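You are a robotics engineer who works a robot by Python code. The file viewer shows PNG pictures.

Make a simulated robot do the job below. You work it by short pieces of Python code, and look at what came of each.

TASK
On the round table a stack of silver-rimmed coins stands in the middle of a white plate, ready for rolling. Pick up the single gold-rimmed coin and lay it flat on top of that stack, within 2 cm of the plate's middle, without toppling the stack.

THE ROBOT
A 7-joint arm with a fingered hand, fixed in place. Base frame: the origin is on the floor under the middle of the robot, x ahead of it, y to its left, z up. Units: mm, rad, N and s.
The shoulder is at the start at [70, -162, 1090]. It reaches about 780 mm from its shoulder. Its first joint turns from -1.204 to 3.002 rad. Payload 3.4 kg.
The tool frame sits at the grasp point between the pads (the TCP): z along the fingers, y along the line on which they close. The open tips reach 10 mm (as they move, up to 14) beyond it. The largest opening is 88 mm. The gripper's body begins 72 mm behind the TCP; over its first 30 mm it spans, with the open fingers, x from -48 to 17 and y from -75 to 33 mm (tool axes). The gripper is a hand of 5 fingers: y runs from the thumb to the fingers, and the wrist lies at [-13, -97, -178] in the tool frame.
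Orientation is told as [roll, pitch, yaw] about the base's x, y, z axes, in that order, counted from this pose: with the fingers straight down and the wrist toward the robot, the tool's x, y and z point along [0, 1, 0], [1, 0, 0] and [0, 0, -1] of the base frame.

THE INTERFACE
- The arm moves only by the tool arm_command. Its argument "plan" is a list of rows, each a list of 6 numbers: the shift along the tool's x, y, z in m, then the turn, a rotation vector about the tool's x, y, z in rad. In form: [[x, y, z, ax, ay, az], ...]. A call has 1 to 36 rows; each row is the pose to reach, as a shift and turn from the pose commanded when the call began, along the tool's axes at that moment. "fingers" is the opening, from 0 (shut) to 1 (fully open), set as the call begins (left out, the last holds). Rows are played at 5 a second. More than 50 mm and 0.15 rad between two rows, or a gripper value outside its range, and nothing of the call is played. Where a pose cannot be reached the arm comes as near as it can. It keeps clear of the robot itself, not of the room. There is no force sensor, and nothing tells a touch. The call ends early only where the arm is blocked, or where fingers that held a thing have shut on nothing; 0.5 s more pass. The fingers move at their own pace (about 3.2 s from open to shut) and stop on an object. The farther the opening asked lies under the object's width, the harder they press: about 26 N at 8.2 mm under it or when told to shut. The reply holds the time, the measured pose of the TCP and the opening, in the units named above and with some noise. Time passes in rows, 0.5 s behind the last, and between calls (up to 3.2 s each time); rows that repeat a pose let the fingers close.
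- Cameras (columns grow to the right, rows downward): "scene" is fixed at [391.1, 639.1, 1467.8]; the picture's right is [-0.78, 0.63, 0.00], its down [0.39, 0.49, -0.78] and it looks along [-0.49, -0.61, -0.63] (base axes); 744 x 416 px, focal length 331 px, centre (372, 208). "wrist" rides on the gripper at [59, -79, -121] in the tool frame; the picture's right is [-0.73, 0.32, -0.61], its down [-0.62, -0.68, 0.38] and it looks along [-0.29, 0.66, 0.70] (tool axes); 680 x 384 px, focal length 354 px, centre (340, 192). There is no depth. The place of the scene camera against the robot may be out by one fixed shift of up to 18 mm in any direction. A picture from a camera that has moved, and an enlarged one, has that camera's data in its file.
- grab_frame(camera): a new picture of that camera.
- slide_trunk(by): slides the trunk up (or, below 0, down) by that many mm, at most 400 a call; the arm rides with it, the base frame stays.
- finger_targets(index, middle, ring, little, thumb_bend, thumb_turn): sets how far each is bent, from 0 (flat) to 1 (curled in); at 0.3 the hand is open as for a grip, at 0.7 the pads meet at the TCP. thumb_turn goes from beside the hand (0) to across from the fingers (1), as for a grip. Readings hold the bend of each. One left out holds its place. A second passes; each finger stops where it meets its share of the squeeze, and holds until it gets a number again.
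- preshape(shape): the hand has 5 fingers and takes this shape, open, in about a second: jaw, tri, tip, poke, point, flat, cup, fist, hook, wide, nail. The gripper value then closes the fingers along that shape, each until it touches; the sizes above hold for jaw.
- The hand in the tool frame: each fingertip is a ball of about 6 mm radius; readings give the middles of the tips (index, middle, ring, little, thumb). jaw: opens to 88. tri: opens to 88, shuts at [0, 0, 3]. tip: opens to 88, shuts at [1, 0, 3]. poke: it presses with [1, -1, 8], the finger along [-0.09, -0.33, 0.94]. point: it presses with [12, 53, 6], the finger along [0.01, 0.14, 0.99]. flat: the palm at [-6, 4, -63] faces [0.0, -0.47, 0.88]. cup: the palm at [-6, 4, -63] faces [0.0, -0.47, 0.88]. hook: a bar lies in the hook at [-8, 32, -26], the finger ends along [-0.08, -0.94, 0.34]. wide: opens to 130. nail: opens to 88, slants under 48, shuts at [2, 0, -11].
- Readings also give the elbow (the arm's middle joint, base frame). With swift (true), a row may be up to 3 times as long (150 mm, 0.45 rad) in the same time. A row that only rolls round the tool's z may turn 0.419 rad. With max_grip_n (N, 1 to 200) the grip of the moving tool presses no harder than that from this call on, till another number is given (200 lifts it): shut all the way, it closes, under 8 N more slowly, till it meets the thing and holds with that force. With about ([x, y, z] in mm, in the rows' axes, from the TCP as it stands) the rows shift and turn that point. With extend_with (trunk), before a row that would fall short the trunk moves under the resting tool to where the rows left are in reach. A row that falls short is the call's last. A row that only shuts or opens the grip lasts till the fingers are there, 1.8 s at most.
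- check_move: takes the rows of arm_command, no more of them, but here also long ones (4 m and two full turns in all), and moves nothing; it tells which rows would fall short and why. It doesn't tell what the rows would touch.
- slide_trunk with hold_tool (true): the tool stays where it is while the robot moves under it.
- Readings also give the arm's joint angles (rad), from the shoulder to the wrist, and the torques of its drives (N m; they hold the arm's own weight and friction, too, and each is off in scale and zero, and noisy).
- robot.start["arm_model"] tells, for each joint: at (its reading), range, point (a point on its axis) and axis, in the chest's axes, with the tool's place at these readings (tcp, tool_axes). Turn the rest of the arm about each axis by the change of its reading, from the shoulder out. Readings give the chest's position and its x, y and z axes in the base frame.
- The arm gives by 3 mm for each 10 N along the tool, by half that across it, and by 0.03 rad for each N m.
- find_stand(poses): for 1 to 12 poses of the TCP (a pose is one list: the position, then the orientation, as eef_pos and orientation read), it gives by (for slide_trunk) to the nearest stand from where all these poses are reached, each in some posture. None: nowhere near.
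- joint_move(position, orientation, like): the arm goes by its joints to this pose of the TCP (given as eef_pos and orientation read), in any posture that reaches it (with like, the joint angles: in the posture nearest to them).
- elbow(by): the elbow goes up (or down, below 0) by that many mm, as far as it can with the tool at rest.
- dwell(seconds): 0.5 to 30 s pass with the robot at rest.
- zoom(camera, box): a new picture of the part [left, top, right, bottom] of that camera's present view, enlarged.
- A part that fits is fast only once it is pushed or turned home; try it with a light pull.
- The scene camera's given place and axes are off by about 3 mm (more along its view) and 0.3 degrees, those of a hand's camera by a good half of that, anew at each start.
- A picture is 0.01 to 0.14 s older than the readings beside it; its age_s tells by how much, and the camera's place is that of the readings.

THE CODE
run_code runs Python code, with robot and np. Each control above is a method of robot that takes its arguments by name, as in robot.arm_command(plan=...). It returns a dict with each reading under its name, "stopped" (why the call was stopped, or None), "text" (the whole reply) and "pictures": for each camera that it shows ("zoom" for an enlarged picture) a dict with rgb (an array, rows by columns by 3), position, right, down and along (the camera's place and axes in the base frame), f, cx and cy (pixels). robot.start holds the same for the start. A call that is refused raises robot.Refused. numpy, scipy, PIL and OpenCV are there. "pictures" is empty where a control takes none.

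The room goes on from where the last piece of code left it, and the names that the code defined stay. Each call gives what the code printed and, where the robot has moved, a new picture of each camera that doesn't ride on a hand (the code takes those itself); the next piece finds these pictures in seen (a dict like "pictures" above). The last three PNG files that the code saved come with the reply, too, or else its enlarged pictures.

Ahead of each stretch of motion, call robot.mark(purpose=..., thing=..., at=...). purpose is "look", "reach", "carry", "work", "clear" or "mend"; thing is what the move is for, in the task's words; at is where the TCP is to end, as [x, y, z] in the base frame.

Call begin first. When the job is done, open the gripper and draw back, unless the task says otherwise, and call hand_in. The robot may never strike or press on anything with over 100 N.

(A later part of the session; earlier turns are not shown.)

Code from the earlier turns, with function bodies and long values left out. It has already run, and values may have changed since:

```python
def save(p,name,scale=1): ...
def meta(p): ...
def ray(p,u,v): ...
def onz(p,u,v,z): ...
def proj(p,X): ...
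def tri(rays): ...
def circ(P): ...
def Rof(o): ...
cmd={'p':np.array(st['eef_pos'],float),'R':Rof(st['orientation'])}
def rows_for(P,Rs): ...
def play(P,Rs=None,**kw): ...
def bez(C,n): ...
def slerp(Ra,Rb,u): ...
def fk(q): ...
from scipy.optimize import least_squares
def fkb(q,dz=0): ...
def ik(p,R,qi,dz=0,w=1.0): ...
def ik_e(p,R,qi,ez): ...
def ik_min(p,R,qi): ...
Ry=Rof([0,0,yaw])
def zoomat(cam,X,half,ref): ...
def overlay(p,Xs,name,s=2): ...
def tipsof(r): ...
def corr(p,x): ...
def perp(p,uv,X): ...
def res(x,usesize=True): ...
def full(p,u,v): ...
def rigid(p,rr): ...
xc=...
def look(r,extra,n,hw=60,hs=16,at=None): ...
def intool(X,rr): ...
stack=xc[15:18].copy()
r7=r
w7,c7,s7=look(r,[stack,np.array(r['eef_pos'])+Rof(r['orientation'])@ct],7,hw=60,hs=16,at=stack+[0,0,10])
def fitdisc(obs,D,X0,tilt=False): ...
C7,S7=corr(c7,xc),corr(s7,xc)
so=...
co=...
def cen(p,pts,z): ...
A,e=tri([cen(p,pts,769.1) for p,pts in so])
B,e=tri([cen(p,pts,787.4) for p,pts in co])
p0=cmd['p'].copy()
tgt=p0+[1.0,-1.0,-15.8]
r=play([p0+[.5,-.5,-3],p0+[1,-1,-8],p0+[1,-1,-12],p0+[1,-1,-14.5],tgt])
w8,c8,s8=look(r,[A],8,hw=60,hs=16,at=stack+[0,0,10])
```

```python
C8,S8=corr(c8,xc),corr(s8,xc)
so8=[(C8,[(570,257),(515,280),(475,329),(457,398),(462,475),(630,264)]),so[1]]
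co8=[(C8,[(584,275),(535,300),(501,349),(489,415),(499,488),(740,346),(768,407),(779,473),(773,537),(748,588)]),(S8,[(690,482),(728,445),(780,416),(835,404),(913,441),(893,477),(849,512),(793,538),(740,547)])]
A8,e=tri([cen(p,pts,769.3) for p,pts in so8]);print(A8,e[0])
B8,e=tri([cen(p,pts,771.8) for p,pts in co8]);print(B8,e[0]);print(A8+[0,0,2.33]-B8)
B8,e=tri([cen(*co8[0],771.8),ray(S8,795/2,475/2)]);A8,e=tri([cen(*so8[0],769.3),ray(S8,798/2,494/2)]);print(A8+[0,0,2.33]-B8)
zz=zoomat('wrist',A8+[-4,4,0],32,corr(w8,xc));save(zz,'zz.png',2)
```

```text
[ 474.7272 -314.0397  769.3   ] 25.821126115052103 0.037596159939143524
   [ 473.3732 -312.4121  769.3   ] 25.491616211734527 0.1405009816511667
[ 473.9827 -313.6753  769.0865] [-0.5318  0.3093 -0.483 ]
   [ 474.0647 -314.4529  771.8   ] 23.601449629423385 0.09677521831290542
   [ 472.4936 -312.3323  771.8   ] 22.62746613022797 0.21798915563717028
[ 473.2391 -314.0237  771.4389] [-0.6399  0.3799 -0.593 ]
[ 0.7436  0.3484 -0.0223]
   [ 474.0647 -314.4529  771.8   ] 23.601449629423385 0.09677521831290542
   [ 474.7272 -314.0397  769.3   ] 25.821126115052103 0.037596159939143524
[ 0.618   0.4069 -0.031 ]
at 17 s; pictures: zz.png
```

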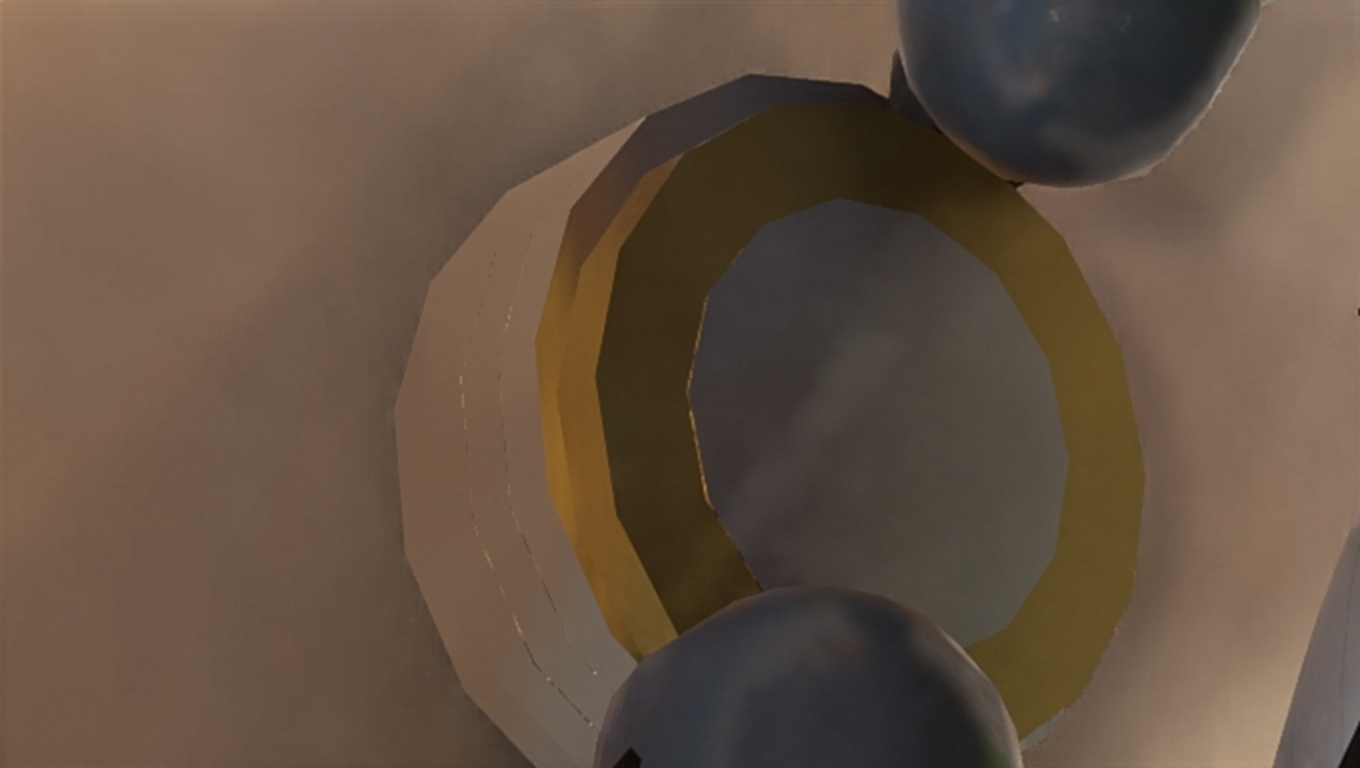

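```python
robot.mark(purpose='clear',thing='gold-rimmed coin',at=[float(a) for a in cmd['p']])
r=play([cmd['p']],fingers=36/88);r9=r
w9,c9,s9=look(r,[],9,hw=60,hs=16,at=stack+[0,0,10])
```

```text
time_s: 18.7
eef_pos: [476.2, -313.7, 766.9]
orientation: [-0.001, 0.002, 0.399]
finger_gap: 36.9
shape: nail
bend: [0.62, 0.93, 0.95, 0.98, 0.41, 1.0]
fingertips: [[0.5, 24.2, -11.3], [-6.7, -3.4, -40.2], [-21.1, -6.2, -47.3], [-31.3, -5.6, -54.3], [1.0, -24.4, -10.8]]
joint angles: [1.417, 1.295, -1.904, 1.777, 1.253, -0.476, 0.246]
joint torques: [6.99, 0.86, 4.92, 1.84, -0.09, 0.45, -0.05]
elbow: [178.8, -449.3, 1062.9]
joints allow a turn about the tool's z of: [0.0, 0.0]
trunk travel left (down, up): [-577.0, 363.0]
chest position: [-0.5, -1.6, 1090.5]
chest axes: [[1.0, 0.0, -0.0004], [0.0, 1.0, 0.0023], [0.0004, -0.0023, 1.0]]
stopped None cmd [ 477.0037 -312.6415  765.7305]
tips [ 498.3212 -303.8185  778.1511] [ 453.3439 -322.2395  777.7478]
at 19 s; pictures: scene, c9.png, s9.png
```

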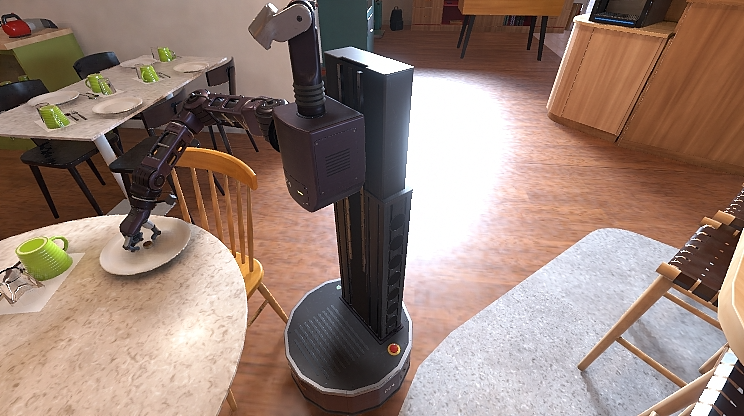

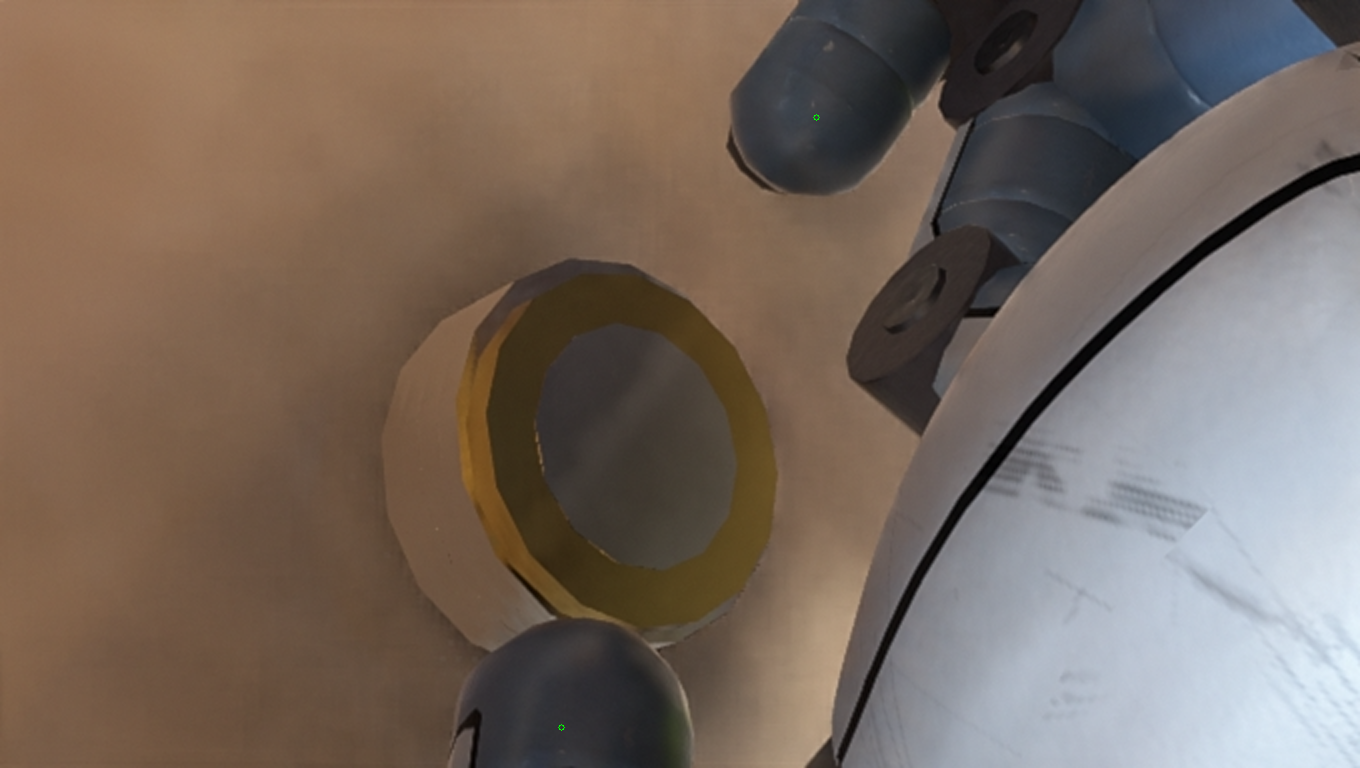

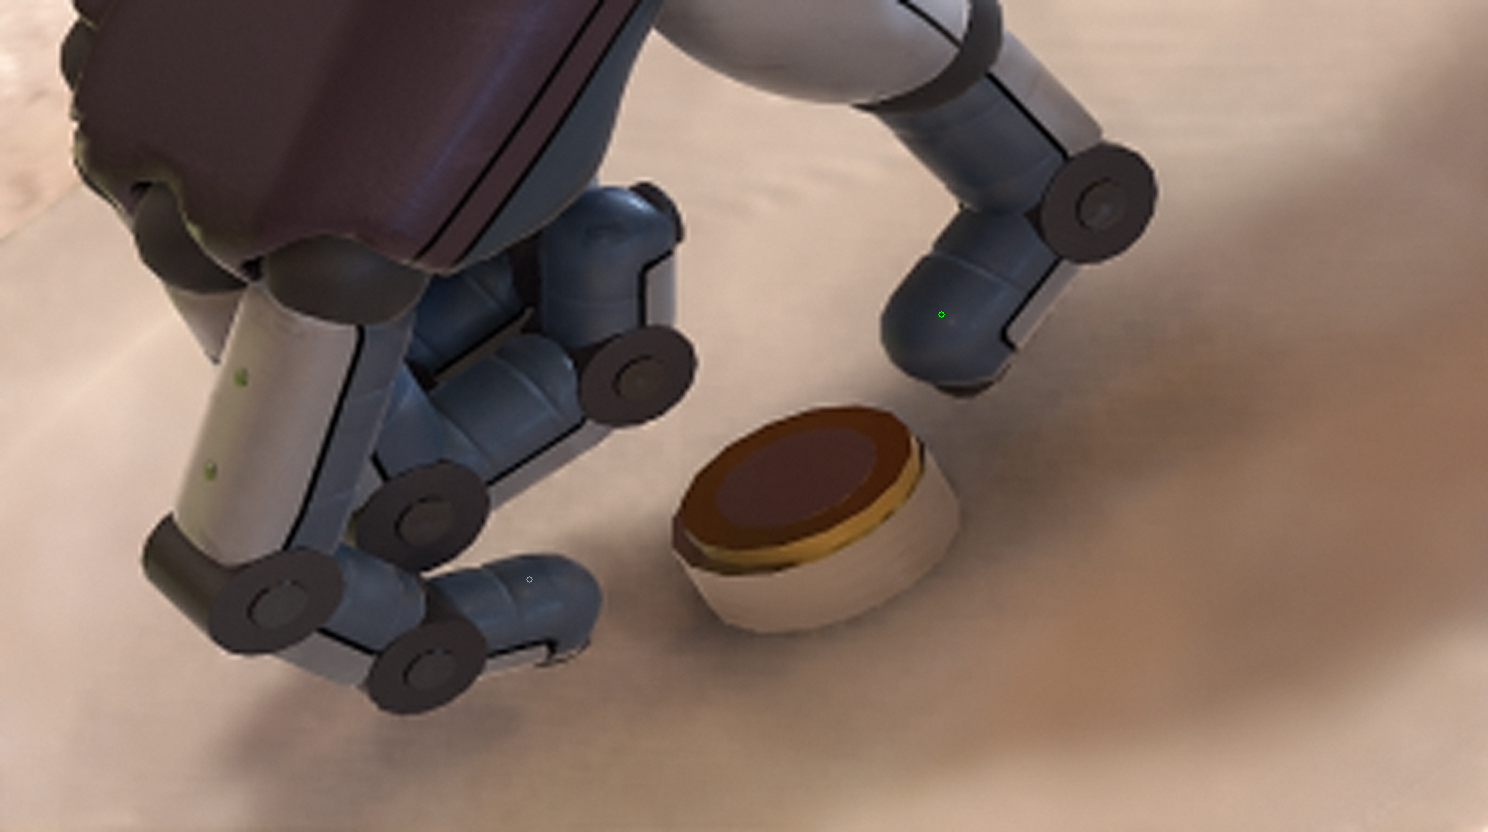

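```python
p0=cmd['p'].copy();P=[p0+[0,0,z] for z in (12,32,57,82,104,121,133,140)]
ck=robot.check_move(plan=[[float(a) for a in r] for r in rows_for(P,[Ry]*len(P))])['text'];print(ck)
assert ck.startswith('every row')
robot.mark(purpose='clear',thing='gold-rimmed coin',at=[float(a) for a in P[-1]])
r=play(P,fingers=1.0);r10=r
w10=rigid(robot.grab_frame(camera='wrist')['pictures']['wrist'],r);save(w10,'w10.png',2)
f1=robot.zoom(camera='scene',box=[88,205,212,285])['pictures']['zoom']; save(f1,'f1.png')
f2=robot.zoom(camera='scene',box=[128,232,168,257])['pictures']['zoom']; save(f2,'f2.png')
print('plate',circ([onz(corr(f1,xc),u,v,772) for u,v in [(108,282),(125,328),(170,355),(235,364),(310,355),(440,308),(530,243),(583,160),(570,100),(520,72),(450,63),(350,80),(250,120),(160,187)]]),'coin',onz(corr(s9,xc),796/2,477/2,771.6))
```

```text
every row is in reach
fingertips at the last pose, as now bent (base frame): [[499.0, -302.0, 917.0], [477.0, -320.0, 946.0], [480.0, -334.0, 953.0], [483.0, -344.0, 960.0], [453.0, -322.0, 917.0]]
time_s: 20.9
eef_pos: [477.5, -313.2, 903.7]
orientation: [0.001, 0.002, 0.403]
finger_gap: 88.0
shape: nail
bend: [0.3, 0.93, 0.95, 0.97, 0.3, 0.97]
fingertips: [[0.0, 49.1, 1.9], [-6.7, -3.4, -40.2], [-21.1, -6.2, -47.3], [-31.2, -5.7, -52.6], [0.8, -49.5, 0.7]]
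joint angles: [1.707, 1.396, -1.756, 1.906, 1.491, -0.876, 0.14]
joint torques: [5.96, -1.0, 5.81, 1.02, -0.04, 0.51, -0.11]
elbow: [149.4, -463.1, 1099.0]
joints allow a turn about the tool's z of: [1.745, -1.222]
trunk travel left (down, up): [-577.0, 363.0]
chest position: [0.6, -2.1, 1091.5]
chest axes: [[1.0, 0.0, -0.0004], [0.0, 1.0, 0.0023], [0.0004, -0.0023, 1.0]]
stopped None cmd [ 477.0037 -312.6415  905.7305]
plate (array([ 473.4088, -312.3043]), np.float64(236.32494991583346), np.float64(0.42353871139048177)) coin [ 472.6826 -312.0244  771.6   ]
at 21 s; pictures: scene, w10.png, f1.png, f2.png
```

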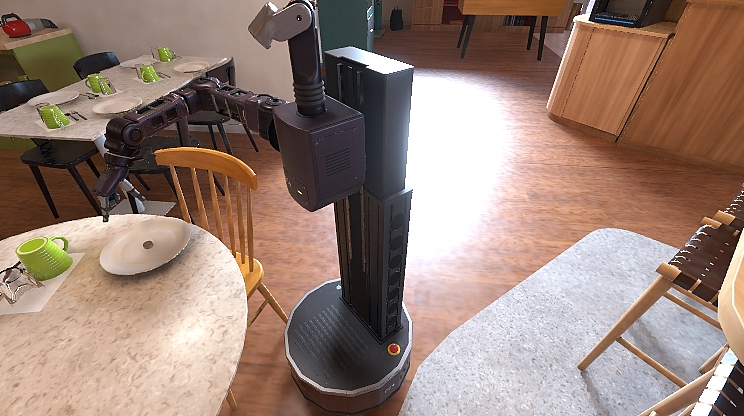

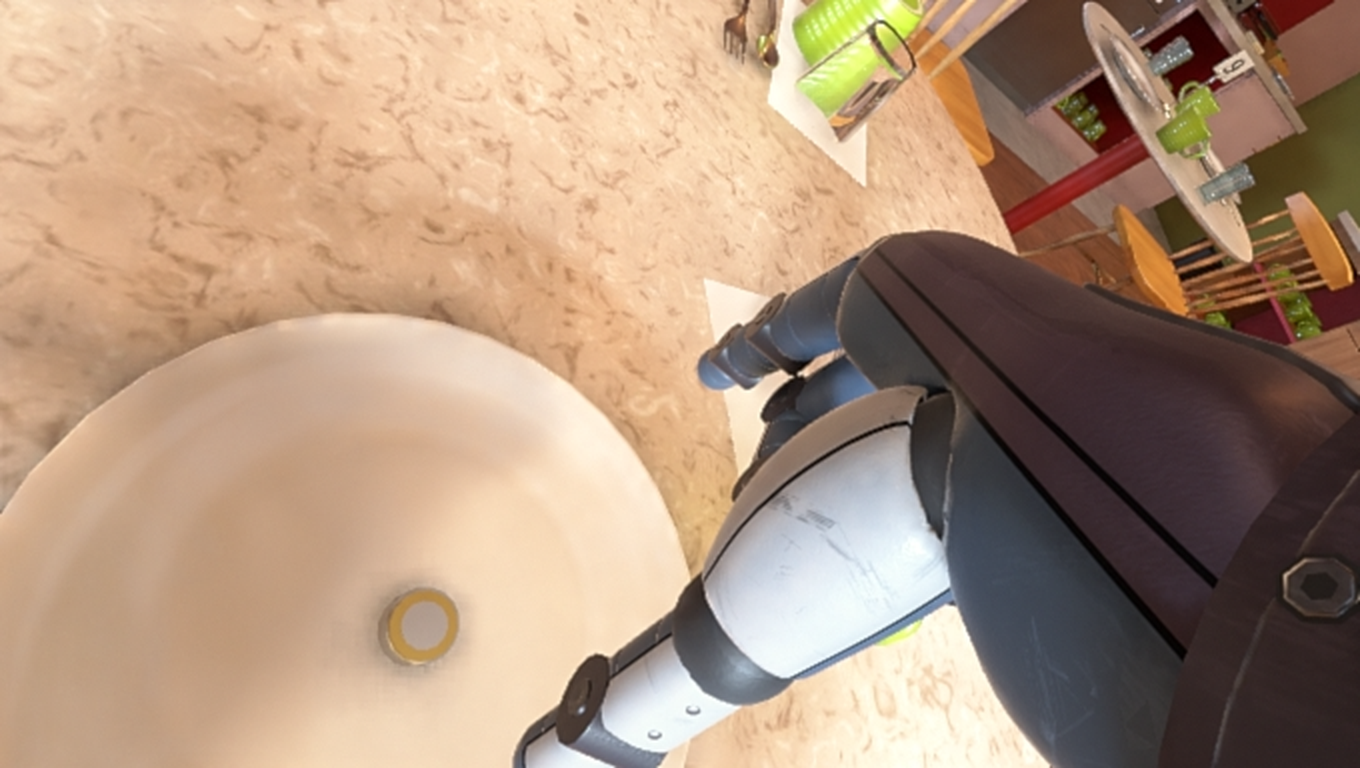

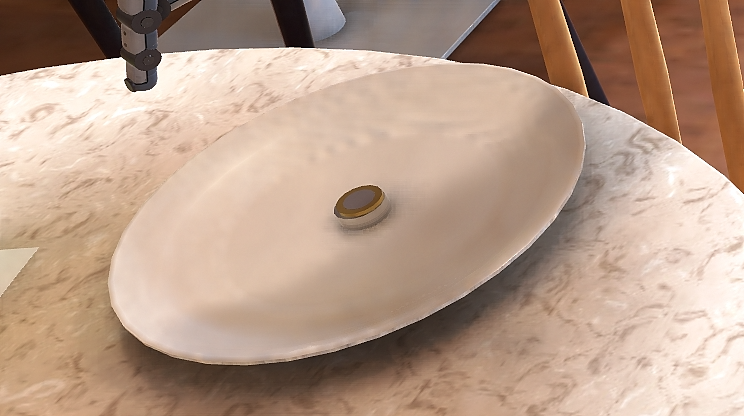

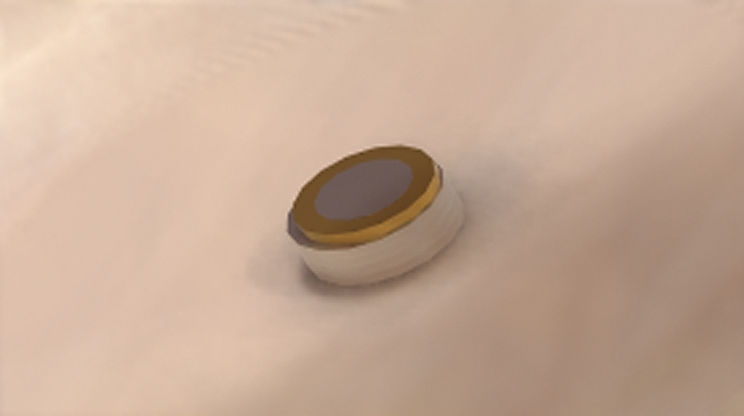

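Request:
hand_in()

```text
Handed in.
```

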